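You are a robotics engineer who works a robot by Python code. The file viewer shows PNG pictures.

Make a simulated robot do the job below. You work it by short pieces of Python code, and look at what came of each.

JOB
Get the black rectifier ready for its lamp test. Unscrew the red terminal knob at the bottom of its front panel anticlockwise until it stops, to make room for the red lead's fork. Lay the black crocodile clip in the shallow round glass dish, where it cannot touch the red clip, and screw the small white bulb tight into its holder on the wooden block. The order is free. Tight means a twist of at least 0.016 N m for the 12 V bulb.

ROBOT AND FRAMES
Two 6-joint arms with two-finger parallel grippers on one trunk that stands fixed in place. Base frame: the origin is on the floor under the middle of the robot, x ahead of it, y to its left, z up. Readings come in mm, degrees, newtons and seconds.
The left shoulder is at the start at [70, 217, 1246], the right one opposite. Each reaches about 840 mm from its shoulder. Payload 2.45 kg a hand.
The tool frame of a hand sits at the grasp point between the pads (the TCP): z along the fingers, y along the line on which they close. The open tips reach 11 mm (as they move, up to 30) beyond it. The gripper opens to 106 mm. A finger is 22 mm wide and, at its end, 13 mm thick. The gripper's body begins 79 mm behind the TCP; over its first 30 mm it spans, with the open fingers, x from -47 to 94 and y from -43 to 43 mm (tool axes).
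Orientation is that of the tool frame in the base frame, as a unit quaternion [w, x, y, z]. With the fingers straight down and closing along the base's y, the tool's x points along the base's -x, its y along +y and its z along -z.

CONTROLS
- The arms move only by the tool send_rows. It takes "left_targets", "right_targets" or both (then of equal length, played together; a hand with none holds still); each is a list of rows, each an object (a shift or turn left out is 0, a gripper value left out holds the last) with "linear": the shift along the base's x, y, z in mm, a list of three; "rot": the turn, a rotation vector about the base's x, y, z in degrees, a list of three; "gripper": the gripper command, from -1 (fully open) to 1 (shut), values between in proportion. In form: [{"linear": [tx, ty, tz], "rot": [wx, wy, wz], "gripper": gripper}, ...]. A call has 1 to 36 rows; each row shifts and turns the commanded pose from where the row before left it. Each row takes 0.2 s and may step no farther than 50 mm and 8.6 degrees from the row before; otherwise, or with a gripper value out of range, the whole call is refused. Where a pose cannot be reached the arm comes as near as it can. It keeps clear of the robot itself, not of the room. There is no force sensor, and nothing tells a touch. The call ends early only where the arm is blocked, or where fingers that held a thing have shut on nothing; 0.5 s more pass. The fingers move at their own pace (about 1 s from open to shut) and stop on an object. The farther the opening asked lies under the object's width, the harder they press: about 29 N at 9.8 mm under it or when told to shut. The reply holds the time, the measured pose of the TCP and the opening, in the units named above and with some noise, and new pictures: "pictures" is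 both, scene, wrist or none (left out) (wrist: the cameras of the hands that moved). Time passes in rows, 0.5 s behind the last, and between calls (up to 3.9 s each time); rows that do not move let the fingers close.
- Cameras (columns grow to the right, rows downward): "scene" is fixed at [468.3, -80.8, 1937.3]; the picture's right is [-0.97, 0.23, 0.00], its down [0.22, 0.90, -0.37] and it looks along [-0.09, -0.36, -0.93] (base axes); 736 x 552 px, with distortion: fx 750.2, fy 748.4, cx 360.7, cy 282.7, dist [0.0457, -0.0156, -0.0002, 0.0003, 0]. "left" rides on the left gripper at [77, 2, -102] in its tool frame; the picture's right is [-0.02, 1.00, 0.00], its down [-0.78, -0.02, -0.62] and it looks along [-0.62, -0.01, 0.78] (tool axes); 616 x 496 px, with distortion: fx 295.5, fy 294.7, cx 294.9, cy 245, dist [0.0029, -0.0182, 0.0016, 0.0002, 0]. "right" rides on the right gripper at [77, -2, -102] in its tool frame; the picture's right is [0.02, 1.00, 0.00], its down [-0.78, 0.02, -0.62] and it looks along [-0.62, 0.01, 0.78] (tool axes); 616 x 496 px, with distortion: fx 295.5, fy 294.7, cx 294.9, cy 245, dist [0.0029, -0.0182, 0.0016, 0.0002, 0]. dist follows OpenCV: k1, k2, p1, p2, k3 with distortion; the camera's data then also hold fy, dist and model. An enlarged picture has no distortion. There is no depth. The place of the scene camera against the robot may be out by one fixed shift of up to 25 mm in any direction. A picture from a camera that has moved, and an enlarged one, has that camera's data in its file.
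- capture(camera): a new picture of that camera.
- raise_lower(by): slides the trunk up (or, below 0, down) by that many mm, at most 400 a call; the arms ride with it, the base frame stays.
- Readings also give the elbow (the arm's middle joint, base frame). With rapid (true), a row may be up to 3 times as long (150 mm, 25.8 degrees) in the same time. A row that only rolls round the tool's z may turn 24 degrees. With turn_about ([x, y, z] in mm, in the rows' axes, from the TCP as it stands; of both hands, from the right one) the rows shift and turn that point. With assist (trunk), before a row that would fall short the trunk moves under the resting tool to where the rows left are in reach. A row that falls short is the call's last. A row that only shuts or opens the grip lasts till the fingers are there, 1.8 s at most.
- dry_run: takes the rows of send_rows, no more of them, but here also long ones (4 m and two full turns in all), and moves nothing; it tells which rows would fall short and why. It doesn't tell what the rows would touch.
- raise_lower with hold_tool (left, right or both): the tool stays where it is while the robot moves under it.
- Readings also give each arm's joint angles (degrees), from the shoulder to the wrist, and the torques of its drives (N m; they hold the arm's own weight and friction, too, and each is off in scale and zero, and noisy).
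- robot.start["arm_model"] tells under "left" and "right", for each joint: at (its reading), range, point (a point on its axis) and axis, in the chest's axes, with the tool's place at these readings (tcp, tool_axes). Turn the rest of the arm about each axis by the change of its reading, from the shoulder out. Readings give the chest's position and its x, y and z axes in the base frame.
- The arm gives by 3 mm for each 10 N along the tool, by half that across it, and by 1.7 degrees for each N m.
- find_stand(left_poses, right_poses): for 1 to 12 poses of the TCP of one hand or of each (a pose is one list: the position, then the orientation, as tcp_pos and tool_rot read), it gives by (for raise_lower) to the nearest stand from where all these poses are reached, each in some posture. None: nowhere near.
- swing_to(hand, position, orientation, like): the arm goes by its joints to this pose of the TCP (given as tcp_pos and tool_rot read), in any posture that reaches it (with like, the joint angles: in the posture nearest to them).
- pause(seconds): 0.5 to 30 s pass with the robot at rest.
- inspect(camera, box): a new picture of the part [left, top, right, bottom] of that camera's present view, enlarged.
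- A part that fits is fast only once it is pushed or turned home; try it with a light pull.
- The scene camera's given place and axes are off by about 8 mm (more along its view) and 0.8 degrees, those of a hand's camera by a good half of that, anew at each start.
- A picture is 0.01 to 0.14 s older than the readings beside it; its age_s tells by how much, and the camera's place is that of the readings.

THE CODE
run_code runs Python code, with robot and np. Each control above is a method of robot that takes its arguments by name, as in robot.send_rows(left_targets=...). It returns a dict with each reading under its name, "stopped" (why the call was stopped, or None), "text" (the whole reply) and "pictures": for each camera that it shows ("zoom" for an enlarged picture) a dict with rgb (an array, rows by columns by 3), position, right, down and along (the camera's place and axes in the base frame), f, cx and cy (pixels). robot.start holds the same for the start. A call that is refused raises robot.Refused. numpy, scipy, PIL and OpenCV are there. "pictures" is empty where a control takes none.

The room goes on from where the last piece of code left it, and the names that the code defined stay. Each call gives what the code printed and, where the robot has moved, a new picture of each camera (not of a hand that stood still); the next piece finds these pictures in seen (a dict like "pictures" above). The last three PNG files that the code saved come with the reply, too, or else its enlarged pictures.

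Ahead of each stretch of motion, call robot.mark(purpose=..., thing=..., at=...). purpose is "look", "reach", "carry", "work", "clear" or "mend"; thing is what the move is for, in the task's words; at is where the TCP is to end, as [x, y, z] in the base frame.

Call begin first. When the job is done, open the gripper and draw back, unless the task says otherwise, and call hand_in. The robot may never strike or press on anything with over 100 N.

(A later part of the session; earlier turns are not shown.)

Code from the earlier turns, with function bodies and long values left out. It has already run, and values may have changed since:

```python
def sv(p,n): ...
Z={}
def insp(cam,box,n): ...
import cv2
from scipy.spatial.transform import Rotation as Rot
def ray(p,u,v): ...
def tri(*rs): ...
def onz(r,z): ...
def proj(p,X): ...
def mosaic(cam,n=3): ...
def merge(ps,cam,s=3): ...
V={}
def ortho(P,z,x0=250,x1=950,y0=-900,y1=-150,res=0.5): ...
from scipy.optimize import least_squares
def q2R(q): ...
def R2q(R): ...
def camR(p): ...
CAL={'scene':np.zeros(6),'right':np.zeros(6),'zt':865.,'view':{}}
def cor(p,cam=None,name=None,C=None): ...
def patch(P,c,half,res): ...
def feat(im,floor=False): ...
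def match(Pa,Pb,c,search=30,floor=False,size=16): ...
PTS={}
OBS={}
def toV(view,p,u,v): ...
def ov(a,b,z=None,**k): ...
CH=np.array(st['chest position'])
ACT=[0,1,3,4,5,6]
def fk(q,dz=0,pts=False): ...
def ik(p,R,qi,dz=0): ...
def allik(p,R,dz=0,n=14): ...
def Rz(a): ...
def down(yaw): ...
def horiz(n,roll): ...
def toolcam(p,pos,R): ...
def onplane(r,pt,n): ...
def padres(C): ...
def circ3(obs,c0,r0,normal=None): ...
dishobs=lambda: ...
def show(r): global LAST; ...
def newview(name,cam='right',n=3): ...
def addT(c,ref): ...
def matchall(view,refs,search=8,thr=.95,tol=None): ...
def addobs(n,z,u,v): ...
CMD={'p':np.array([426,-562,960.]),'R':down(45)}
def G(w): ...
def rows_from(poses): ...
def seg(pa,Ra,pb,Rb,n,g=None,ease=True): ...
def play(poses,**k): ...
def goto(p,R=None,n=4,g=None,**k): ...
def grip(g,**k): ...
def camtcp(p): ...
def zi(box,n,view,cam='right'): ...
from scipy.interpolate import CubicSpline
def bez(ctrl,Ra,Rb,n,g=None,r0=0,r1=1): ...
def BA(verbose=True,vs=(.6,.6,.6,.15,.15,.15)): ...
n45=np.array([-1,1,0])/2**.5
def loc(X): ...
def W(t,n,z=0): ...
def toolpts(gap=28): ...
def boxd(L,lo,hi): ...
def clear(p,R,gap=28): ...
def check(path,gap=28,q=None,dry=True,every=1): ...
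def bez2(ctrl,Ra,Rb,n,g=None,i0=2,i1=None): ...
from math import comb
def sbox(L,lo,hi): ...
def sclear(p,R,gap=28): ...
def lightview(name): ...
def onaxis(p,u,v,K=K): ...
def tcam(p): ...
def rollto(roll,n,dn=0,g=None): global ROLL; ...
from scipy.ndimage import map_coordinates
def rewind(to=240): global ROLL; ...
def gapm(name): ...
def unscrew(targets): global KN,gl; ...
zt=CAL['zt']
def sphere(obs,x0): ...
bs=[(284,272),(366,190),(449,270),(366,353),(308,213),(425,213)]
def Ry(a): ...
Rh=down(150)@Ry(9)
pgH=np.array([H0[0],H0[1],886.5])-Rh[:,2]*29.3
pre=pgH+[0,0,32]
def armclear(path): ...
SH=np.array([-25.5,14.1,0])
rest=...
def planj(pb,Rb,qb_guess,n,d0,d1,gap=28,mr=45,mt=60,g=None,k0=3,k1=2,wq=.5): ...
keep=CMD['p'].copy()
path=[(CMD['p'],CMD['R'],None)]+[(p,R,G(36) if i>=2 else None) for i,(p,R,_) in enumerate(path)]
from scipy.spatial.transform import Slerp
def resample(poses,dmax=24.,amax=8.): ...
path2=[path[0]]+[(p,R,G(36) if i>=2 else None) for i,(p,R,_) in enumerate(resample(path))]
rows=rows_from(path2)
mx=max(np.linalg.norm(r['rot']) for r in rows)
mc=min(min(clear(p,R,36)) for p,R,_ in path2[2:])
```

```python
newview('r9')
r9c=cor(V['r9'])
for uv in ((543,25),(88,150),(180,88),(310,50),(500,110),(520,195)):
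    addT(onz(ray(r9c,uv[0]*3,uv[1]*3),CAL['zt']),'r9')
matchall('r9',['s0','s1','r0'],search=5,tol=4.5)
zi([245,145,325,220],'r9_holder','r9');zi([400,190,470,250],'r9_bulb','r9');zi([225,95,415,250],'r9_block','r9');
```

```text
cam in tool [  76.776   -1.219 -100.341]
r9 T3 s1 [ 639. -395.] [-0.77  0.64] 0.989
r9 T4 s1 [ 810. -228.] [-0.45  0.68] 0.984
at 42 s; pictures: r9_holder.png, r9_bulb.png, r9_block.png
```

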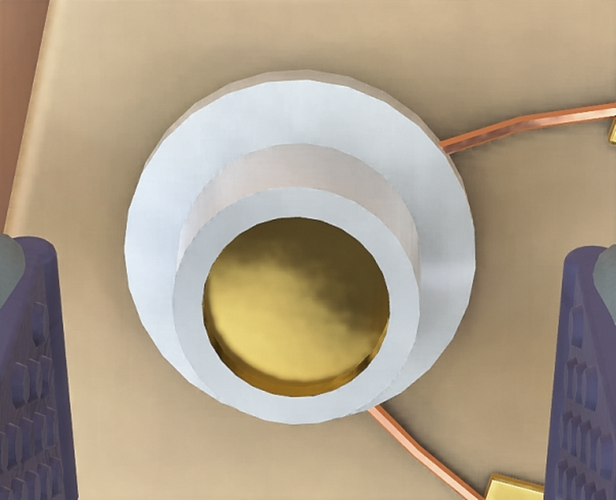

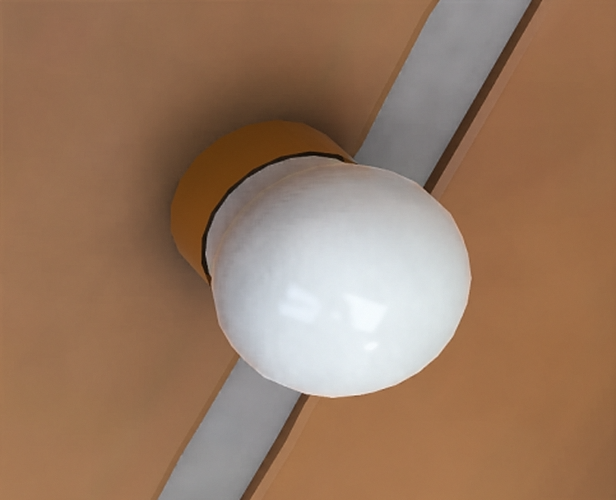

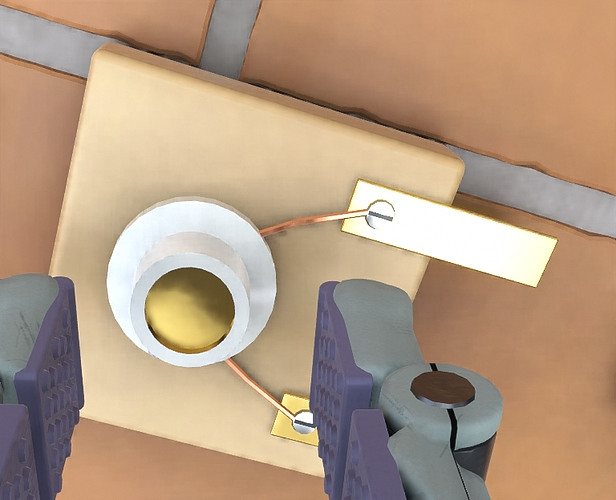

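```python
addobs('holder','r9_holder',296,306.5);addobs('screwA','r9_block',380,215);addobs('screwB','r9_block',305,423);addobs('stripA1','r9_block',557,239)
matchall('s0',['r9'],search=3,tol=1.8);matchall('r0',['r9'],search=3,tol=1.8)
BA();
H9=cor(Z['r9_holder']);B9=cor(Z['r9_bulb']);Bs=cor(Z['s_bulb2']);Sb=cor(Z['s_bulb']);Rb_=cor(Z['r_bulb']);B8=cor(Z['r8_bulb'])
b9=[(212,280),(240,355),(335,397),(430,366),(470,280),(440,203),(355,164)]
print('globe',sphere([(Bs,bs),(B9,b9)],[622,-368,876,10]))
print('base bottom',circ3([(B9,[(171,215),(185,170),(225,135),(280,120),(320,130)]),(Bs,[(388,366),(430,350),(452,315),(355,358)])],[622,-368,zt],8))
print('base top',circ3([(B9,[(202,258),(215,205),(255,168),(315,151),(345,157)]),(B8,[(270,337),(300,352),(360,345),(420,320),(443,300)])],[622,-368,865],8))
print('holder inner',circ3([(H9,[(203,305),(295,217),(389,308),(296,396)]),(Sb,[(260,373),(287,346),(313.5,373),(287,400)]),(Rb_,[(329,361),(354,342),(378,357),(353,376)])],[698,-292,896],8))
h=PTS['holder']
for z in (895,894,893,892): print(z,np.linalg.norm(onz(ray(H9,296,381),z)[:2]-h[:2]))
for z in (881,883,885,887): print('cyl foot',z,np.linalg.norm(onz(ray(H9,300,143),z)[:2]-h[:2]))
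print('rim outer',[np.linalg.norm(onz(ray(H9,*uv),h[2])[:2]-h[:2]) for uv in((174,305),(421,308),(296,186),(296,423))])
print(camtcp(cor(V['r9'],C={**CAL,'right':np.zeros(6)}))[0],CMD['p'])
```

```text
s0 T139 r9 [ 771. -262.] [ 1.16 -0.03] 0.988
s0 T141 r9 [ 667. -426.] [ 1.27 -1.11] 0.992
s0 T142 r9 [ 604. -428.] [ 1.19 -0.42] 0.997
r0 T140 r9 [ 751. -338.] [ 0.71 -1.23] 0.989
scene [-16.98    3.774  13.567   0.222   0.087  -0.419] [2.722 2.346 2.14  0.115 0.141 0.155]
right [4.242 1.18  3.948 0.051 0.051 0.137] [0.659 0.901 0.84  0.108 0.125 0.148]
zt 858.4141025377305 1.0885737243452105
rms 0.3940918751287529 bad []
r0 [-0.122 -0.077 -0.363 -0.024 -0.024 -0.088]
r1 [ 0.376  0.25   0.343 -0.038 -0.046 -0.079]
r2 [-0.045  0.052 -0.834 -0.022 -0.075  0.217]
r3 [-0.126 -0.177  0.98   0.075  0.12   0.061]
r5 [ 0.096  0.198  0.01  -0.037  0.021  0.003]
r9 [ 0.024 -0.176  0.034  0.061  0.023 -0.046]
redtip [ 455.3 -404.6  883.3]
blktip [ 490.6 -372.8  883.4]
screwA [ 692.7 -328.1  879.1]
screwB [ 661.5 -297.   879.2]
holder [ 698.4 -291.3  895. ]
stripA1 [ 672.3 -355.3  878.4]
stripB2 [ 634.1 -317.5  878.9]
cliptip [ 401.5 -589.2  865.8]
clipend [ 443.2 -547.1  866.7]
globe (array([ 621.922, -367.806,  875.388,    9.42 ]), array([-0.11, -0.17,  0.06, -0.01,  0.05, -0.11,  0.03, -0.05, -0.03,
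        0.19,  0.  ,  0.05,  0.11]))
base bottom (array([ 621.898, -367.901,  859.19 ,    7.64 ]), np.float64(0.09831222212012847))
base top (array([ 622.687, -367.791,  867.13 ,    7.437]), np.float64(0.3172198971900144))
holder inner (array([ 698.184, -291.354,  895.437,    7.913]), np.float64(0.44689267344857164))
895 6.644952232541547
894 7.030342244043953
893 7.4157907745896114
892 7.801289150201951
cyl foot 881 10.321282476219222
cyl foot 883 10.834941108151131
cyl foot 885 11.348801214763734
cyl foot 887 11.862836614371313
rim outer [np.float64(10.410549356389915), np.float64(10.559420625375482), np.float64(10.368246969791215), np.float64(10.562470078743315)]
[ 696.111 -291.841  945.601] [ 694.131 -289.508  947.439]
at 42 s; pictures: none, as the robot has not moved
```

```python
H0=PTS['holder'].copy();BULB=np.array([621.9,-367.85,875.3])
pgH=np.array([H0[0],H0[1],886.7])-Rh[:,2]*29.3+[-1,1.5,0]
robot.mark(purpose='reach',thing='bulb holder on the wooden block',at=[float(x) for x in pgH.round(1)])
goto(pgH,n=4)
lightview('r10');zi([215,140,355,260],'r10','r10');
```

```text
t 44.2 stop None pos [694.3, -289.4, 914.3] gap 35.9 z [ 0.137 -0.082 -0.987] x [ 0.855 -0.493  0.16 ]
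  q [58.4, 5.5, 0.0, 39.5, -1.2, -89.6, -154.5] tq [20.16, 2.5, 0.7, 8.08, -0.14, 0.26, 0.05] chest [6.2, -1.1, 1246.2]
  err [ 0.891 -1.852 -1.339] [-0.223 -0.083 -0.008]
r10 tcp from cam [ 696.438 -288.942  914.643] cmd [ 693.409 -287.548  915.639]
at 44 s; pictures: scene, right, r10.png
```

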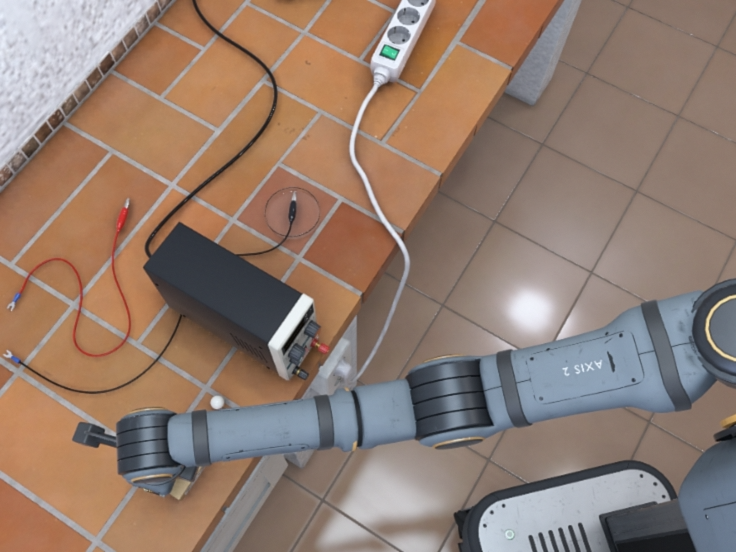

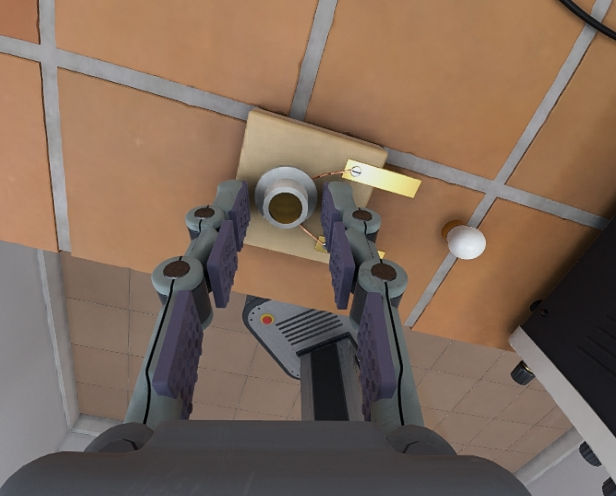

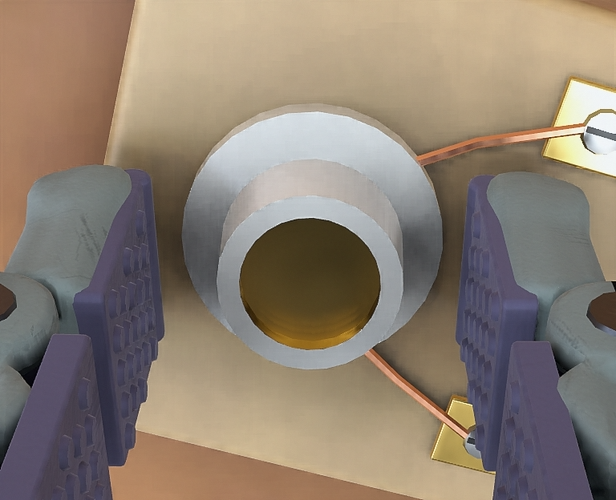

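```python
r=grip(G(17))
zi([215,140,355,260],'h0','none')
robot.mark(purpose='carry',thing='wooden block with the bulb holder',at=[float(x) for x in (pgH+SH).round(1)])
goto(pgH+.1*SH+[0,0,4.5],n=2)
zi([215,140,355,260],'h1','none');zi([125,385,245,505],'s11','s0','scene');
```

```text
t 45.0 stop None pos [695.6, -288.6, 913.5] gap 20.3 z [ 0.133 -0.083 -0.988] x [ 0.856 -0.493  0.156]
  q [58.6, 5.5, 0.0, 39.0, -1.2, -89.4, -154.5] tq [21.66, 1.84, 0.63, 7.98, -0.21, 0.37, 0.09] chest [6.4, -1.2, 1246.2]
t 45.8 stop None pos [692.3, -286.5, 917.8] gap 20.3 z [ 0.137 -0.082 -0.987] x [ 0.855 -0.493  0.16 ]
  q [57.5, 5.3, 0.0, 41.8, -1.2, -91.1, -154.4] tq [20.89, 1.79, 0.76, 8.27, -0.22, 0.27, 0.11] chest [6.3, -1.1, 1246.2]
  err [ 1.441 -0.362 -2.339] [-0.223 -0.083 -0.008]
at 46 s; pictures: scene, right, h0.png, h1.png, s11.png
```

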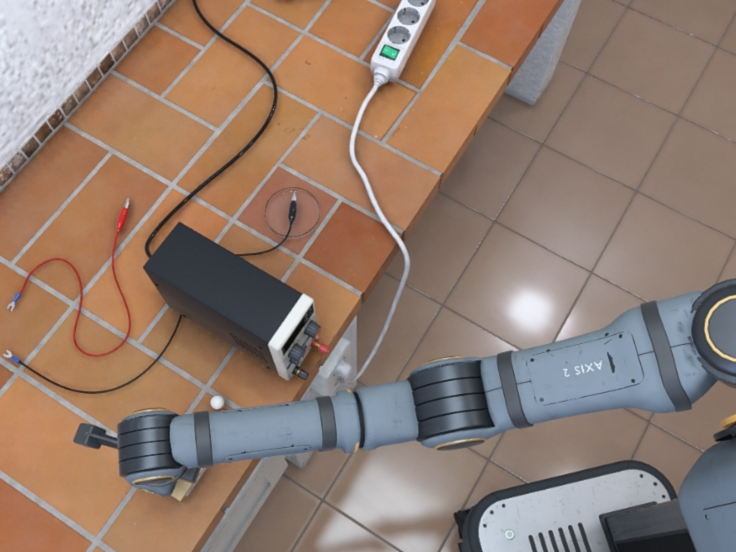

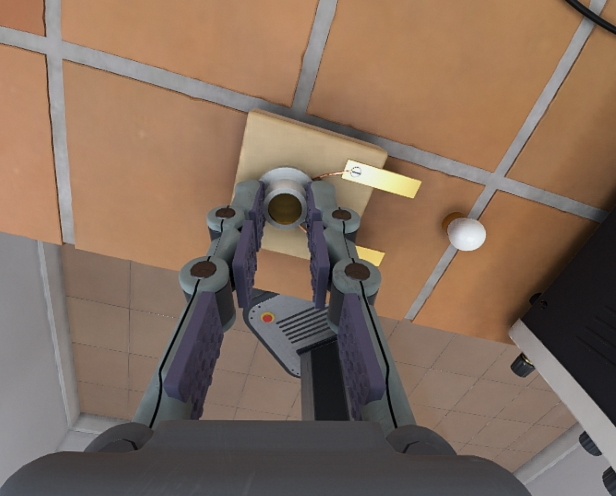

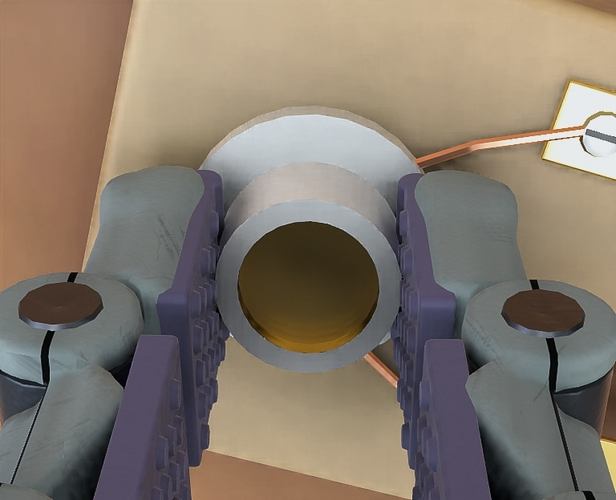

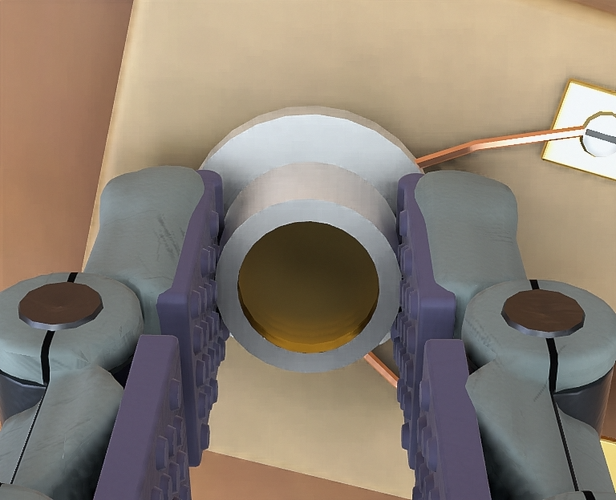

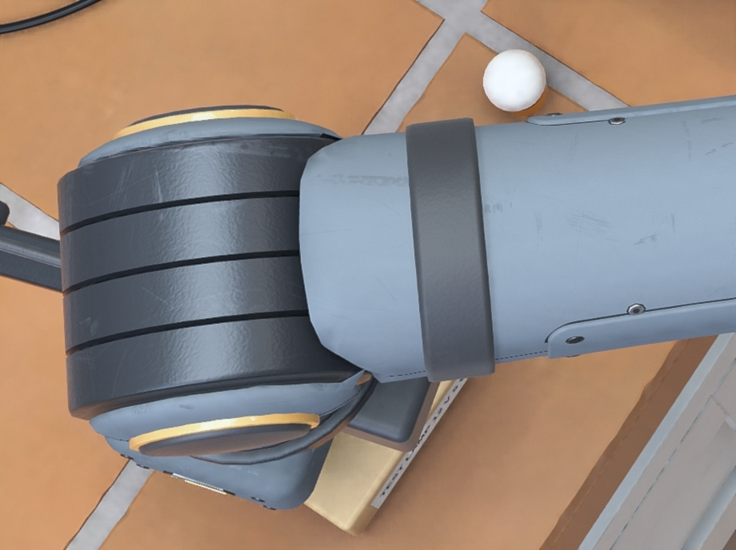

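```python
a=CMD['p'];b=pgH+SH+[0,0,-.3]
robot.mark(purpose='carry',thing='wooden block with the bulb holder',at=[float(x) for x in b.round(1)])
play(bez([a,a+.5*SH+[0,0,1],b+[0,0,7],b],Rh,Rh,6))
robot.mark(purpose='clear',thing='wooden block with the bulb holder',at=[float(x) for x in b.round(1)])
grip(G(31))
lightview('r12');zi([215,140,355,260],'r12','r12')
pgB=BULB+[-.7,1.0,24.5]
robot.mark(purpose='reach',thing='small white bulb',at=[float(x) for x in pgB.round(1)])
a=CMD['p'];b=pgB+[0,0,28]
path=bez([a,a+[0,0,32],a+[0,0,36],b+[0,0,28],b],Rh,down(150),10,r0=.25)
check(path,gap=31,dry=False)
if robot.dry_run(right_targets=rows_from(path))['text'].startswith('every'):
    play(path)
    lightview('r13');zi([185,110,385,280],'r13','r13');zi([250,150,320,210],'r13_bulb','r13')
```

```text
t 47.6 stop None pos [668.5, -274.4, 913.4] gap 20.3 z [ 0.135 -0.082 -0.987] x [ 0.855 -0.493  0.158]
  q [49.8, 4.4, 0.0, 55.0, -1.3, -96.7, -153.4] tq [19.77, 2.47, 0.58, 8.4, -0.13, 0.28, 0.07] chest [6.4, -1.1, 1246.2]
  err [ 0.591 -0.952 -1.939] [-0.193  0.027 -0.01 ]
t 48.3 stop None pos [668.0, -274.2, 913.2] gap 31.0 z [ 0.133 -0.083 -0.988] x [ 0.856 -0.493  0.156]
  q [49.8, 4.4, 0.0, 55.0, -1.3, -96.7, -153.4] tq [19.91, 1.52, 0.65, 7.39, -0.2, 0.36, 0.11] chest [6.1, -1.0, 1246.2]
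r12 tcp from cam [ 667.922 -273.6    914.669] cmd [ 667.909 -273.448  915.339]
0 [242.7 -57.2  40.1] [  51.    4.   53.   -1.  -97. -153.] 0.0 [120.6, 34.0] 8 0.0
1 [241.5 -57.6  48.5] [  52.    5.   54.   -1.  -98. -154.] 0.0 [119.9, 42.4] 8 0.0
2 [237.3 -59.   56.1] [  52.    5.   56.   -1.  -99. -154.] 0.0 [115.9, 50.0] 9 0.1
3 [227.6 -62.2  61.8] [  52.    6.   56.    1. -101. -155.] 0.0 [106.4, 55.9] 12 1.4
4 [211.8 -67.5  65. ] [  52.    8.   56.    3. -103. -156.] 0.0 [91.0, 59.3] 17 1.5
5 [191.5 -74.3  65.4] [  52.   11.   57.    5. -105. -157.] 0.0 [71.3, 60.0] 21 1.5
6 [171.  -81.1  63. ] [  51.   14.   57.    8. -106. -158.] 0.0 [51.2, 57.8] 22 1.4
7 [154.8 -86.5  58. ] [  50.   16.   56.   10. -106. -159.] 0.0 [35.5, 53.1] 18 1.3
8 [145.9 -89.5  51.5] [  50.   17.   55.   11. -106. -160.] 0.0 [27.0, 46.7] 11 1.1
9 [143.7 -90.2  45.1] [  51.   17.   53.   11. -105. -160.] 0.0 [25.0, 40.5] 7 0.8
t 51.6 stop None pos [622.1, -366.5, 927.8] gap 31.0 z [ 0.002 -0.001 -1.   ] x [ 0.864 -0.504  0.002]
  q [49.7, 17.2, 0.0, 55.6, 11.4, -106.0, -159.8] tq [19.01, 4.1, 0.75, 6.9, -0.18, 0.2, 0.07] chest [6.0, -1.5, 1246.2]
  err [0.9  0.35 0.  ] [-0.03  -0.111 -0.269]
r13 tcp from cam [ 624.577 -366.262  927.656] cmd [ 621.2  -366.85  927.8 ]
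at 52 s; pictures: scene, right, r12.png, r13.png, r13_bulb.png
```

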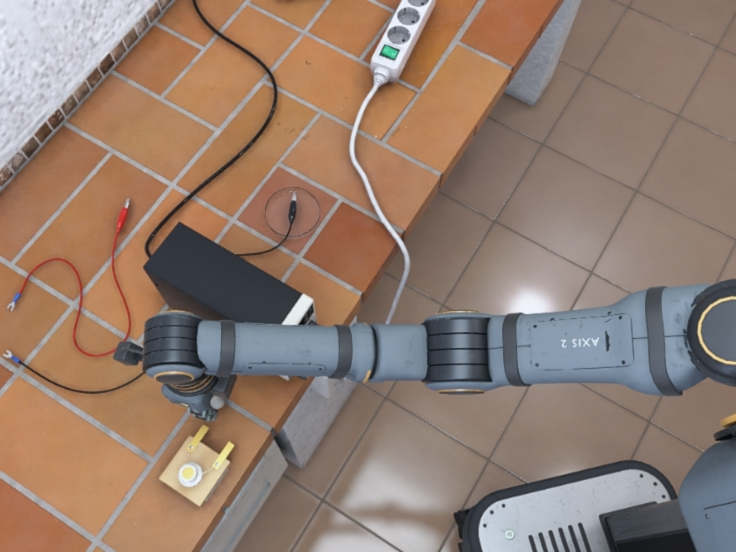

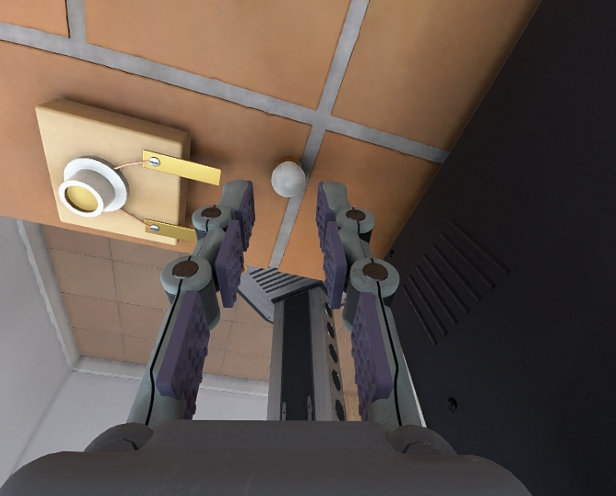

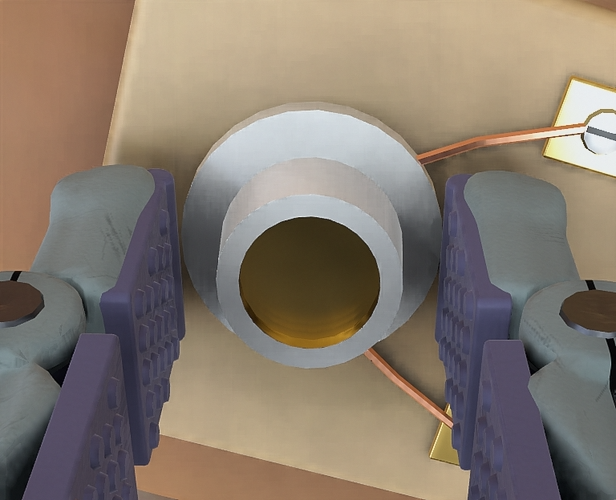

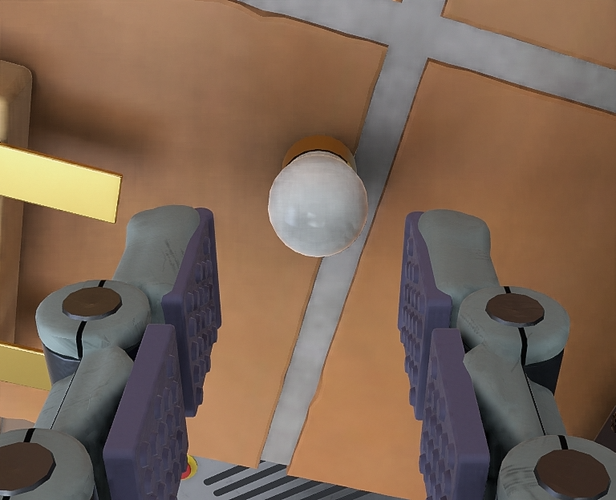

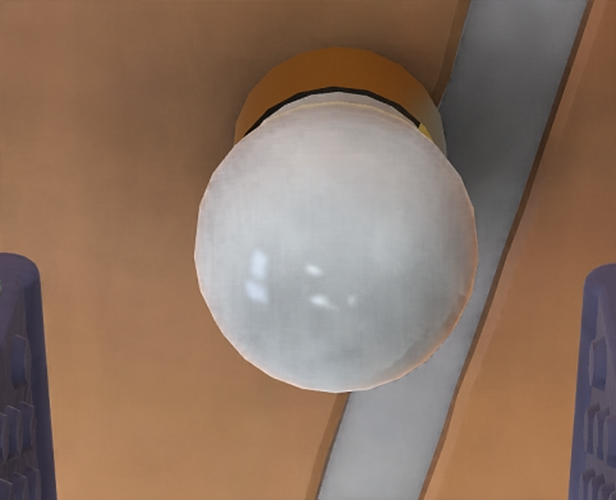

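```python
zi([145,410,255,515],'s13','s0','scene');zi([30,130,160,235],'r13_holder','r13')
T=tcam(Z['r13_bulb'])
def sph1(T,uvs,r=9.42,x0=(0,0,40)):
    rs=[ray(T,*uv) for uv in uvs]
    s=least_squares(lambda x:[np.linalg.norm(np.cross(x-o,d))-r for o,d in rs],x0);return s.x,s.fun.round(2)
c,e=sph1(T,[(195,252),(477,255),(337,392),(222,335),(445,340),(215,180),(458,180),(275,378),(400,377)]);print(c,e)
o=T['position'];d=c-o;print('at expected height',o+d*(927.7-875.3-o[2])/d[2])
T=tcam(Z['r13']);print('strip end',[onz(ray(T,*uv),927.7-878.6) for uv in((123,175),(117,222))])
print('cam',T['position'])
```

```text
[-0.805  1.152 52.721] [ 0.06  0.07 -0.07  0.1  -0.01 -0.1  -0.01 -0.02 -0.03]
at expected height [-0.649  1.155 52.4  ]
strip end [array([  6.711, -34.285,  49.1  ]), array([ -2.725, -36.673,  49.1  ])]
cam [ 73.509   2.618 -99.356]
at 52 s; pictures: s13.png, r13_holder.png
```

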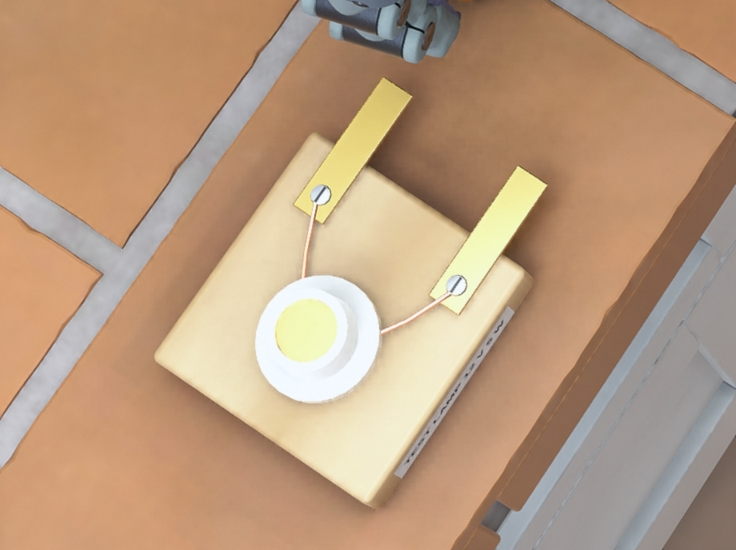

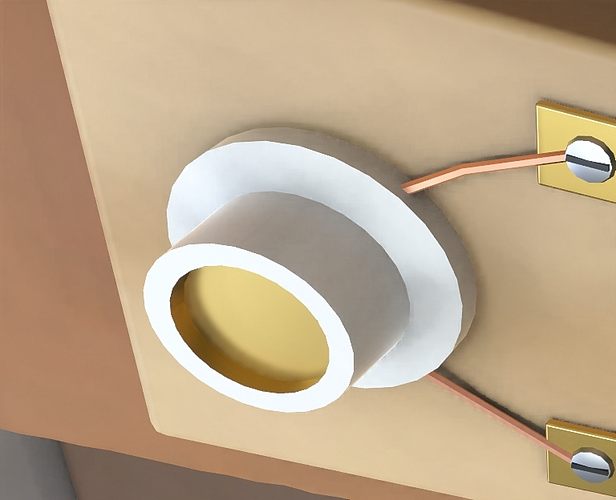

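```python
H1=onz(ray(cor(Z['s13']),306,330.5),895.1);print('holder now',H1,H1-H0)
pgB=CMD['p']+CMD['R']@np.array([-.7,1.15,29.0])
robot.mark(purpose='reach',thing='small white bulb',at=[float(x) for x in pgB.round(1)])
goto(pgB,n=4)
lightview('r14');zi([245,160,325,235],'r14_bulb','r14');
```

```text
holder now [ 671.942 -276.434  895.1  ] [-26.436  14.906   0.144]
t 52.8 stop None pos [620.5, -367.6, 898.5] gap 31.0 z [-0.002 -0.001 -1.   ] x [ 0.864 -0.504 -0.001]
  q [48.2, 17.1, 0.0, 53.2, 11.5, -102.3, -160.2] tq [18.14, 4.26, 0.61, 7.59, -0.1, 0.2, 0.09] chest [6.0, -1.6, 1246.2]
  err [ 0.481 -0.104 -0.3  ] [-0.081  0.14  -0.269]
r14 tcp from cam [ 620.988 -369.608  899.998] cmd [ 620.019 -367.496  898.8  ]
at 53 s; pictures: scene, right, r14_bulb.png
```

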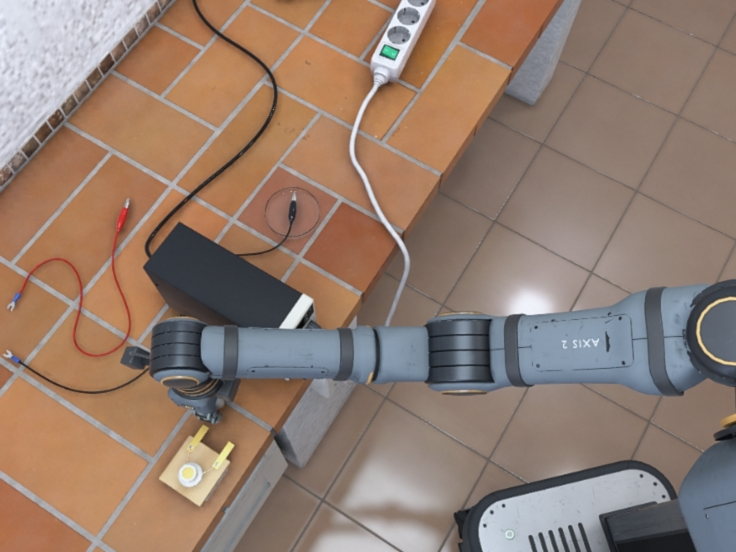

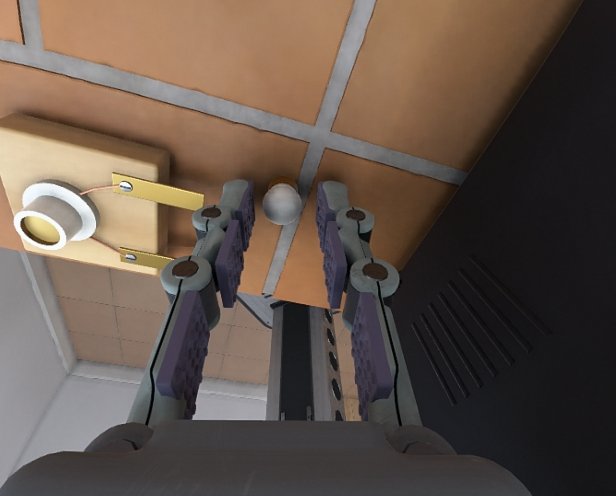

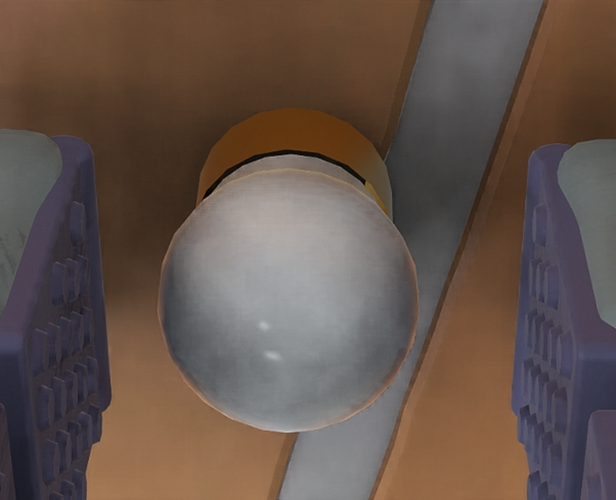

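```python
def globe(name,c0=(0,0,23),show=True):
    """fit the globe's lower outline in a hand camera zoom; centre in the tool frame"""
    T=tcam(Z[name]);im=cv2.GaussianBlur(T['rgb'].astype(np.float32),(0,0),1.2);c=np.array(c0,float)
    for win in(40,14,8):
        u0=proj(T,c);rad=T['f']*9.42/((c-T['position'])@T['along']);pts=[]
        for a in np.radians(np.arange(-25,206,6)):
            rr=np.arange(rad-win,rad+win,.5);uu=u0[0]+rr*np.cos(a);vv=u0[1]+rr*np.sin(a)
            pr_=np.stack([map_coordinates(im[...,k],[vv,uu],order=1) for k in range(3)],1)
            g=np.linalg.norm(np.gradient(pr_,axis=0),axis=1);i=g.argmax();pts.append((uu[i],vv[i]))
        rs=[ray(T,*uv) for uv in pts]
        s=least_squares(lambda x:[np.linalg.norm(np.cross(x-o,d))-9.42 for o,d in rs]+[(x[2]-c0[2])*.03],c,loss='cauchy',f_scale=.1);c=s.x
    o=T['position'];d=c-o;print(name,'globe',c,'on z',o+d*(c0[2]-o[2])/d[2]);return c
print(sph1(tcam(Z['r14_bulb']),[(158,298),(419,302),(288,432),(195,392),(382,392),(175,235),(402,235)]))
c=globe('r14_bulb',(0,-1,23.3))
goto(CMD['p']+CMD['R']@np.array([0,-1.4,0]),n=1)
zi([245,160,325,235],'r15_bulb','none');globe('r15_bulb',(0,0,23.3));
```

```text
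(array([ 0.043, -1.506, 24.024]), array([-0.  , -0.01,  0.01,  0.02, -0.03, -0.02,  0.03]))
r14_bulb globe [-0.086 -1.559 24.236] on z [ 0.471 -1.527 23.3  ]
t 53.3 stop None pos [622.0, -367.4, 898.4] gap 31.0 z [-0.002 -0.001 -1.   ] x [ 0.864 -0.504 -0.001]
  q [48.3, 17.0, 0.0, 52.8, 11.4, -102.1, -160.2] tq [18.86, 4.24, 0.66, 7.13, -0.18, 0.19, 0.08] chest [6.0, -1.5, 1246.2]
  err [ 1.281 -1.117 -0.4  ] [-0.081  0.14  -0.269]
r15_bulb globe [-0.596 -0.855 24.034] on z [-0.155 -0.835 23.3  ]
at 53 s; pictures: scene, r15_bulb.png
```

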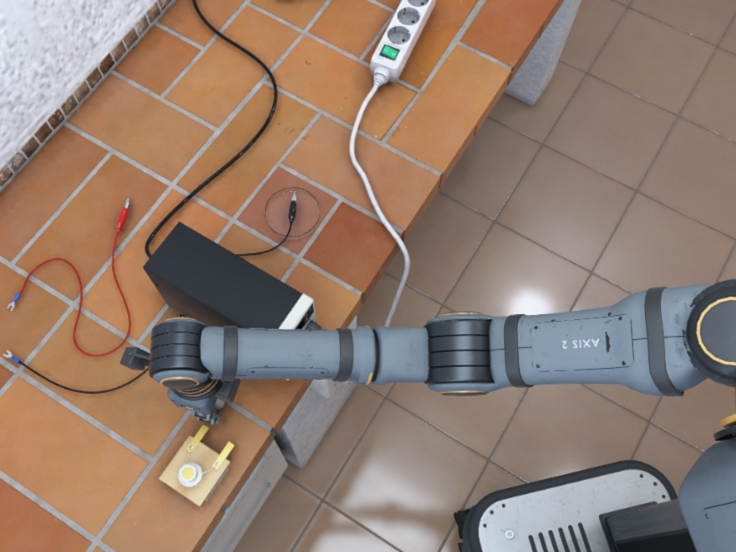

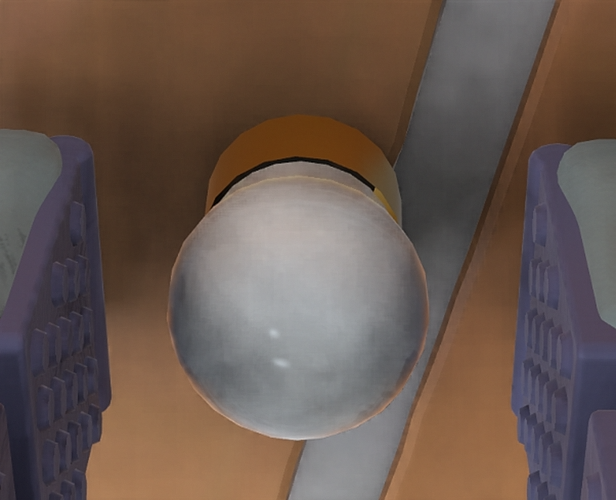

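```python
grip(G(16))
zi([245,160,325,235],'r16_bulb','none');globe('r16_bulb',(0,0,23.5));
```

```text
t 53.8 stop None pos [621.1, -366.6, 899.0] gap 18.3 z [-0.002 -0.001 -1.   ] x [ 0.864 -0.504 -0.001]
  q [48.4, 16.9, 0.0, 52.8, 11.4, -102.1, -160.1] tq [18.21, 4.27, 0.68, 7.29, -0.07, 0.03, 0.11] chest [6.0, -1.5, 1246.2]
r16_bulb globe [ 1.388 -0.03  21.327] on z [ 0.089 -0.078 23.5  ]
at 54 s; pictures: scene, right, r16_bulb.png
```

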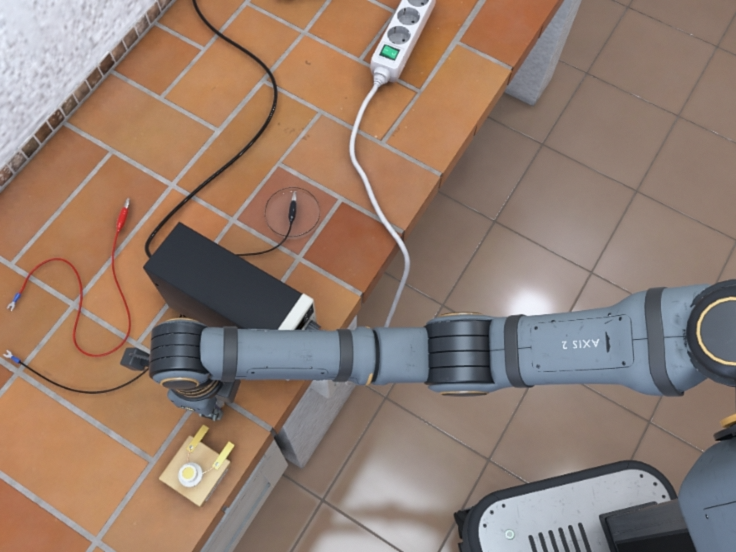

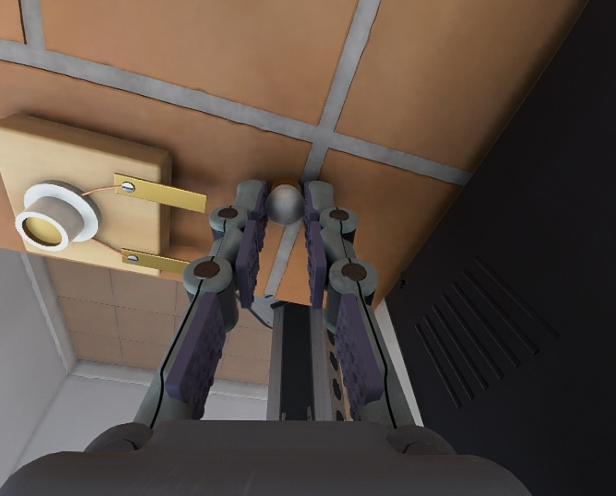

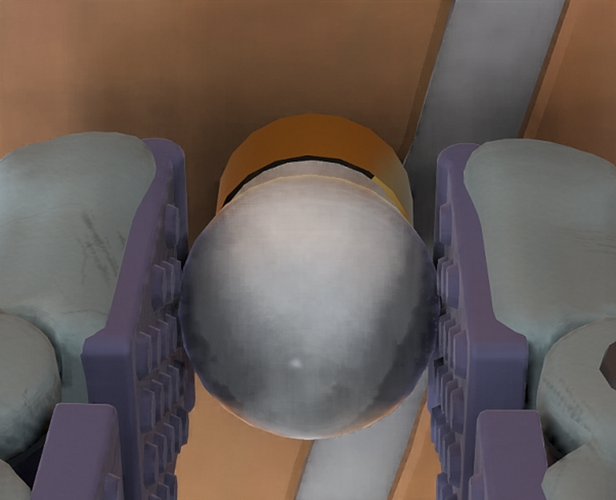

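```python
a=CMD['p'];b=np.array([H1[0]-1.3,H1[1]+1.2,941.])
robot.mark(purpose='carry',thing='small white bulb',at=[float(x) for x in (b-[0,0,9]).round(1)])
path=bez([a,a+[0,0,60],a+[0,0,70],b+[0,0,30],b],CMD['R'],down(160),11,r0=.4)
check(path,gap=19,dry=False)
if robot.dry_run(right_targets=rows_from(path))['text'].startswith('every'):
    play(path)
    lightview('r17');zi([245,140,325,230],'r17_bulb','r17');zi([145,410,255,515],'s17','s0','scene')
```

```text
0 [143.8 -89.5  28.8] [  50.   17.   52.   11. -103. -160.] 0.0 [25.1, 24.2] 13 0.0
1 [144.6 -89.2  43.3] [  51.   17.   53.   11. -105. -160.] 0.0 [25.9, 38.7] 15 0.0
2 [147.7 -88.3  57. ] [  52.   17.   54.   11. -107. -160.] 0.0 [29.0, 52.4] 14 0.0
3 [154.7 -86.3  68.1] [  53.   16.   54.   10. -108. -160.] 0.0 [36.9, 63.5] 13 0.0
4 [166.9 -82.7  75.6] [  54.   14.   53.    9. -108. -160.] 0.0 [50.3, 71.0] 15 0.7
5 [183.8 -77.8  79.4] [  56.   12.   50.    7. -107. -161.] 0.0 [66.5, 74.8] 18 1.9
6 [203.1 -72.2  79.6] [  59.   10.   47.    5. -106. -162.] 0.0 [84.2, 75.0] 20 1.9
7 [221.1 -66.9  76.5] [  61.    8.   42.    4. -104. -162.] 0.0 [100.3, 71.9] 19 1.7
8 [234.5 -63.   71.1] [  63.    7.   38.    3. -101. -163.] 0.0 [112.2, 66.5] 15 1.6
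9 [241.6 -60.9  64.5] [  64.    6.   35.    3.  -99. -164.] 0.0 [118.3, 59.9] 10 1.3
10 [243.4 -60.4  58.3] [  64.    6.   34.    3.  -98. -165.] 0.0 [119.6, 53.7] 7 1.0
t 57.3 stop None pos [672.1, -276.2, 940.4] gap 18.3 z [ 0.001 -0.004 -1.   ] x [ 0.937 -0.348  0.003]
  q [61.9, 5.9, 0.0, 38.0, 2.6, -99.8, -164.4] tq [20.42, 2.42, 0.63, 7.82, -0.01, 0.04, 0.07] chest [6.3, -1.1, 1246.2]
  err [ 1.458 -0.966 -0.6  ] [-0.246 -0.073 -0.394]
r17 tcp from cam [ 671.613 -277.077  938.878] cmd [ 670.642 -275.234  941.   ]
at 57 s; pictures: scene, right, r17_bulb.png, s17.png
```

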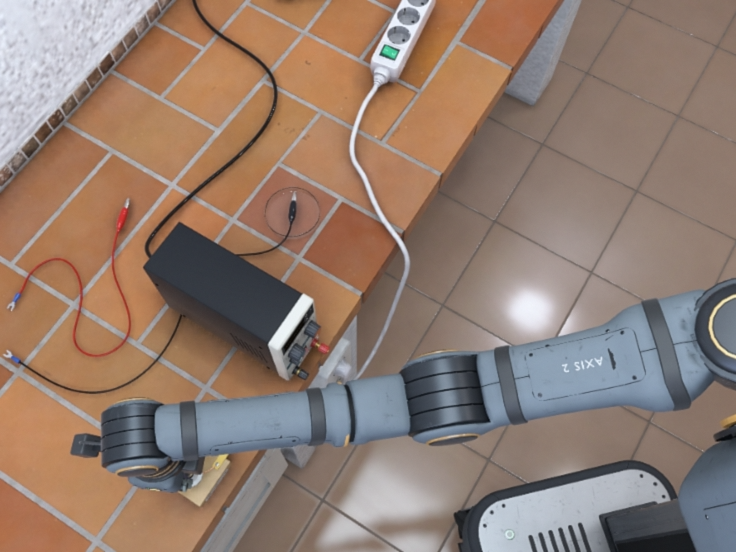

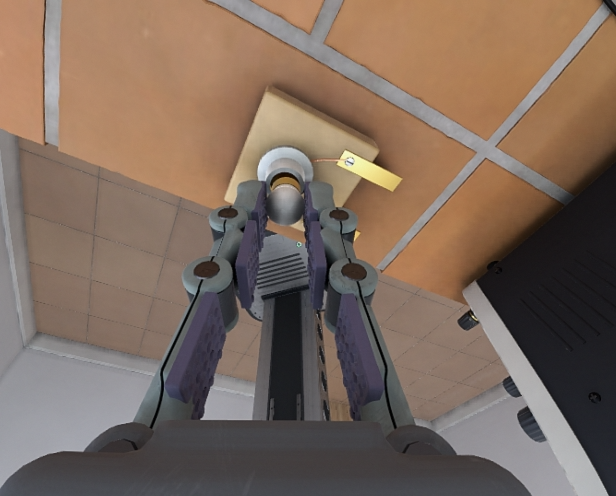

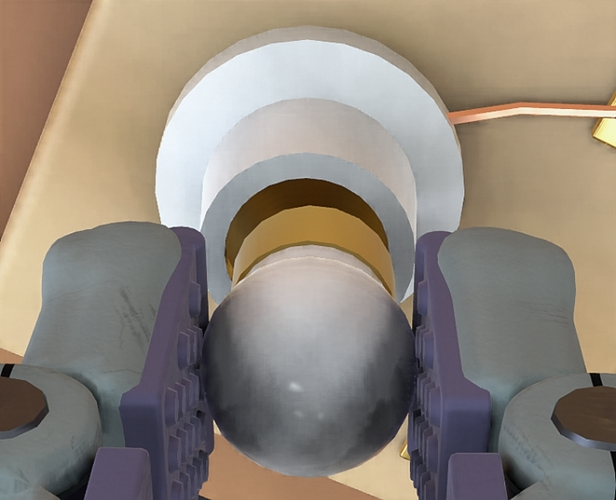

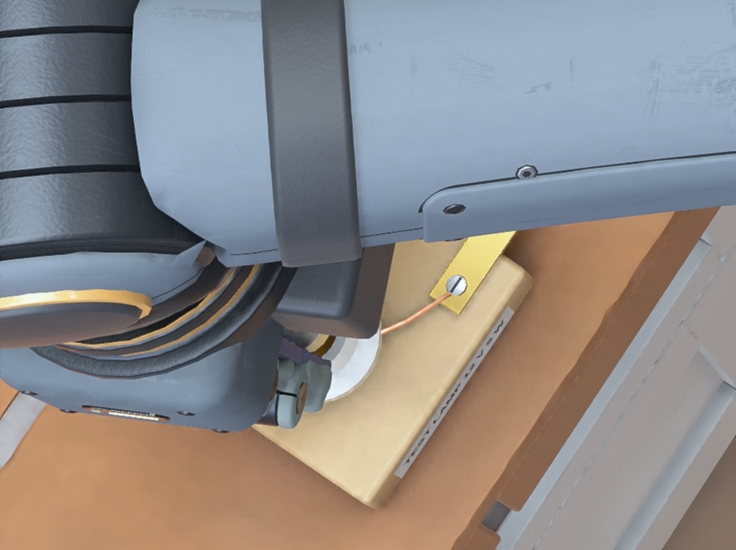

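```python
def circz(T,uvs,z,r=None):
    P=np.array([onz(ray(T,*uv),z)[:2] for uv in uvs])
    s=least_squares(lambda x:np.linalg.norm(P-x[:2],axis=1)-(r or x[2]),[0,0,8.]);return s.x.round(2),np.abs(s.fun).max().round(2)
def locate(name):
    newview(name);matchall(name,['r9','s0'],search=5,tol=4)
    ks=[k for k in OBS if k[1]==name]
    def f(d):
        P=cor(V[name],C={**CAL,'view':{name:d}})
        return np.r_[np.concatenate([proj(P,PTS[k[0]])-OBS[k] for k in ks]),d/[.9,.9,.9,.15,.15,.15]]
    s=least_squares(f,np.zeros(6),loss='soft_l1');CAL['view'][name]=s.x
    p,R=camtcp(cor(V[name],C={**CAL,'right':np.zeros(6)}));print('located',p,R[:,2],'res',s.fun[:-6].round(1));return p,R
for n in PTS:
    if n[0]=='T' and sum(1 for k in OBS if k[0]==n)==1:
        k=[k for k in OBS if k[0]==n][0];PTS[n]=onz(ray(cor(V[k[1]]),*OBS[k]),CAL['zt'])
p17,R17=locate('r17')
T=tcam(Z['r17_bulb'])
for z in (44,45,46):
    print(z,'inner',circz(T,[(225,255),(240,213),(272,186),(308,178),(345,187),(375,213),(389,250)],z),'outer',circz(T,[(203,225),(228,185),(265,161),(308,153),(355,163),(392,192),(413,232)],z),'flange',circz(T,[(155,190),(178,112),(235,57),(305,40),(385,60),(440,115),(464,190)],z+13.4))
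print('cap',circz(T,[(236,258),(256,226),(285,210),(312,206),(345,212),(372,232),(390,262)],40.2),circz(T,[(236,258),(256,226),(285,210),(312,206),(345,212),(372,232),(390,262)],40.2,7.6))
```

```text
cam in tool [  76.617   -0.607 -100.198]
r17 T3 r9 [ 639. -395.] [-0.01  0.32] 0.998
r17 T138 r9 [ 773. -188.] [-2.39  0.93] 0.997
r17 T141 r9 [ 668. -426.] [-0.31  0.45] 0.998
r17 T142 r9 [ 604. -428.] [-0.02  0.44] 0.999
located [ 673.267 -277.075  939.231] [ 0.002 -0.005 -1.   ] res [ 0.1  2.1 -0.  -0.6 -0.9 -0.   1.  -0.5]
44 inner (array([ 0.07, -0.57,  7.88]), np.float64(0.15)) outer (array([ 0.1 , -0.55, 10.38]), np.float64(0.08)) flange (array([ 0.28, -0.66, 15.78]), np.float64(0.22))
45 inner (array([-0.44, -0.59,  7.93]), np.float64(0.15)) outer (array([-0.41, -0.57, 10.45]), np.float64(0.08)) flange (array([-0.18, -0.68, 15.88]), np.float64(0.22))
46 inner (array([-0.95, -0.62,  7.99]), np.float64(0.15)) outer (array([-0.92, -0.59, 10.52]), np.float64(0.08)) flange (array([-0.65, -0.71, 15.98]), np.float64(0.22))
cap (array([-0.47, -0.03,  7.51]), np.float64(0.07)) (array([-0.58, -0.03,  8.  ]), np.float64(0.08))
at 57 s; pictures: 229_zoom.png, 230_zoom.png, 231_zoom.png
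```

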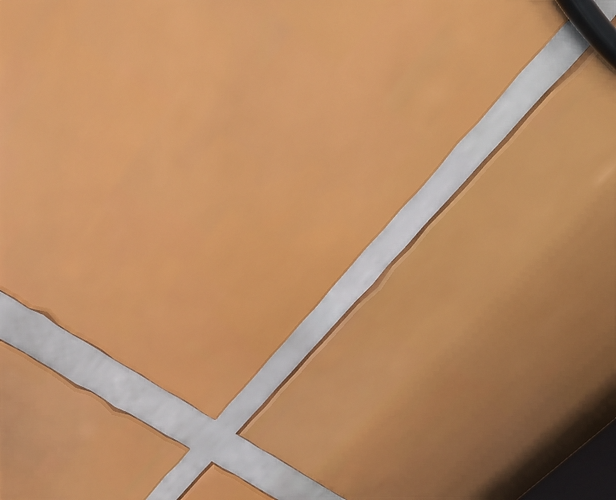

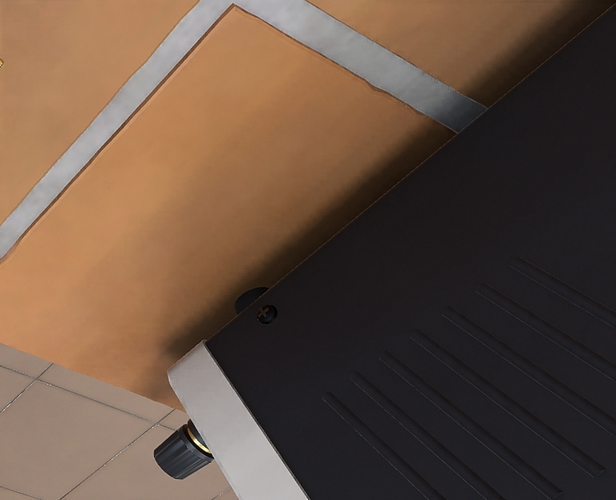

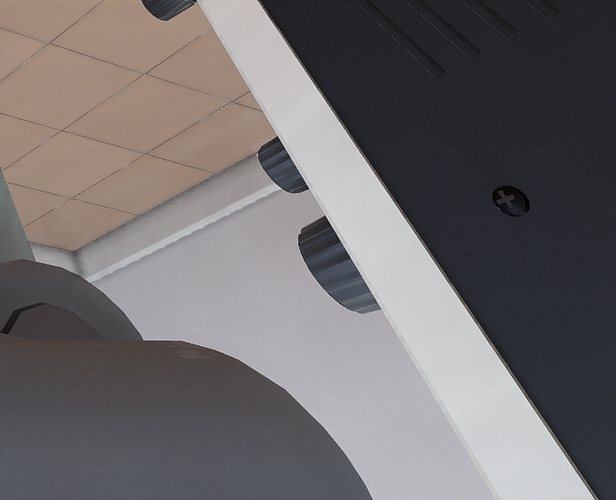

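```python
b=CMD['p']+CMD['R']@np.array([.1,-.6,6.2])
robot.mark(purpose='carry',thing='small white bulb',at=[float(x) for x in b.round(1)])
goto(b,n=4)
zi([245,140,325,230],'r18_bulb','none');zi([145,410,255,515],'s18','s0','scene');
```

```text
t 58.5 stop None pos [671.7, -274.0, 933.5] gap 18.3 z [ 0.001 -0.004 -1.   ] x [ 0.937 -0.348  0.003]
  q [61.9, 5.7, 0.0, 37.2, 2.6, -98.9, -164.3] tq [21.19, 2.36, 0.66, 7.41, -0.03, 0.16, 0.04] chest [6.3, -1.2, 1246.2]
  err [ 0.759  0.704 -1.3  ] [-0.246 -0.073 -0.394]
at 58 s; pictures: scene, right, r18_bulb.png, s18.png
```

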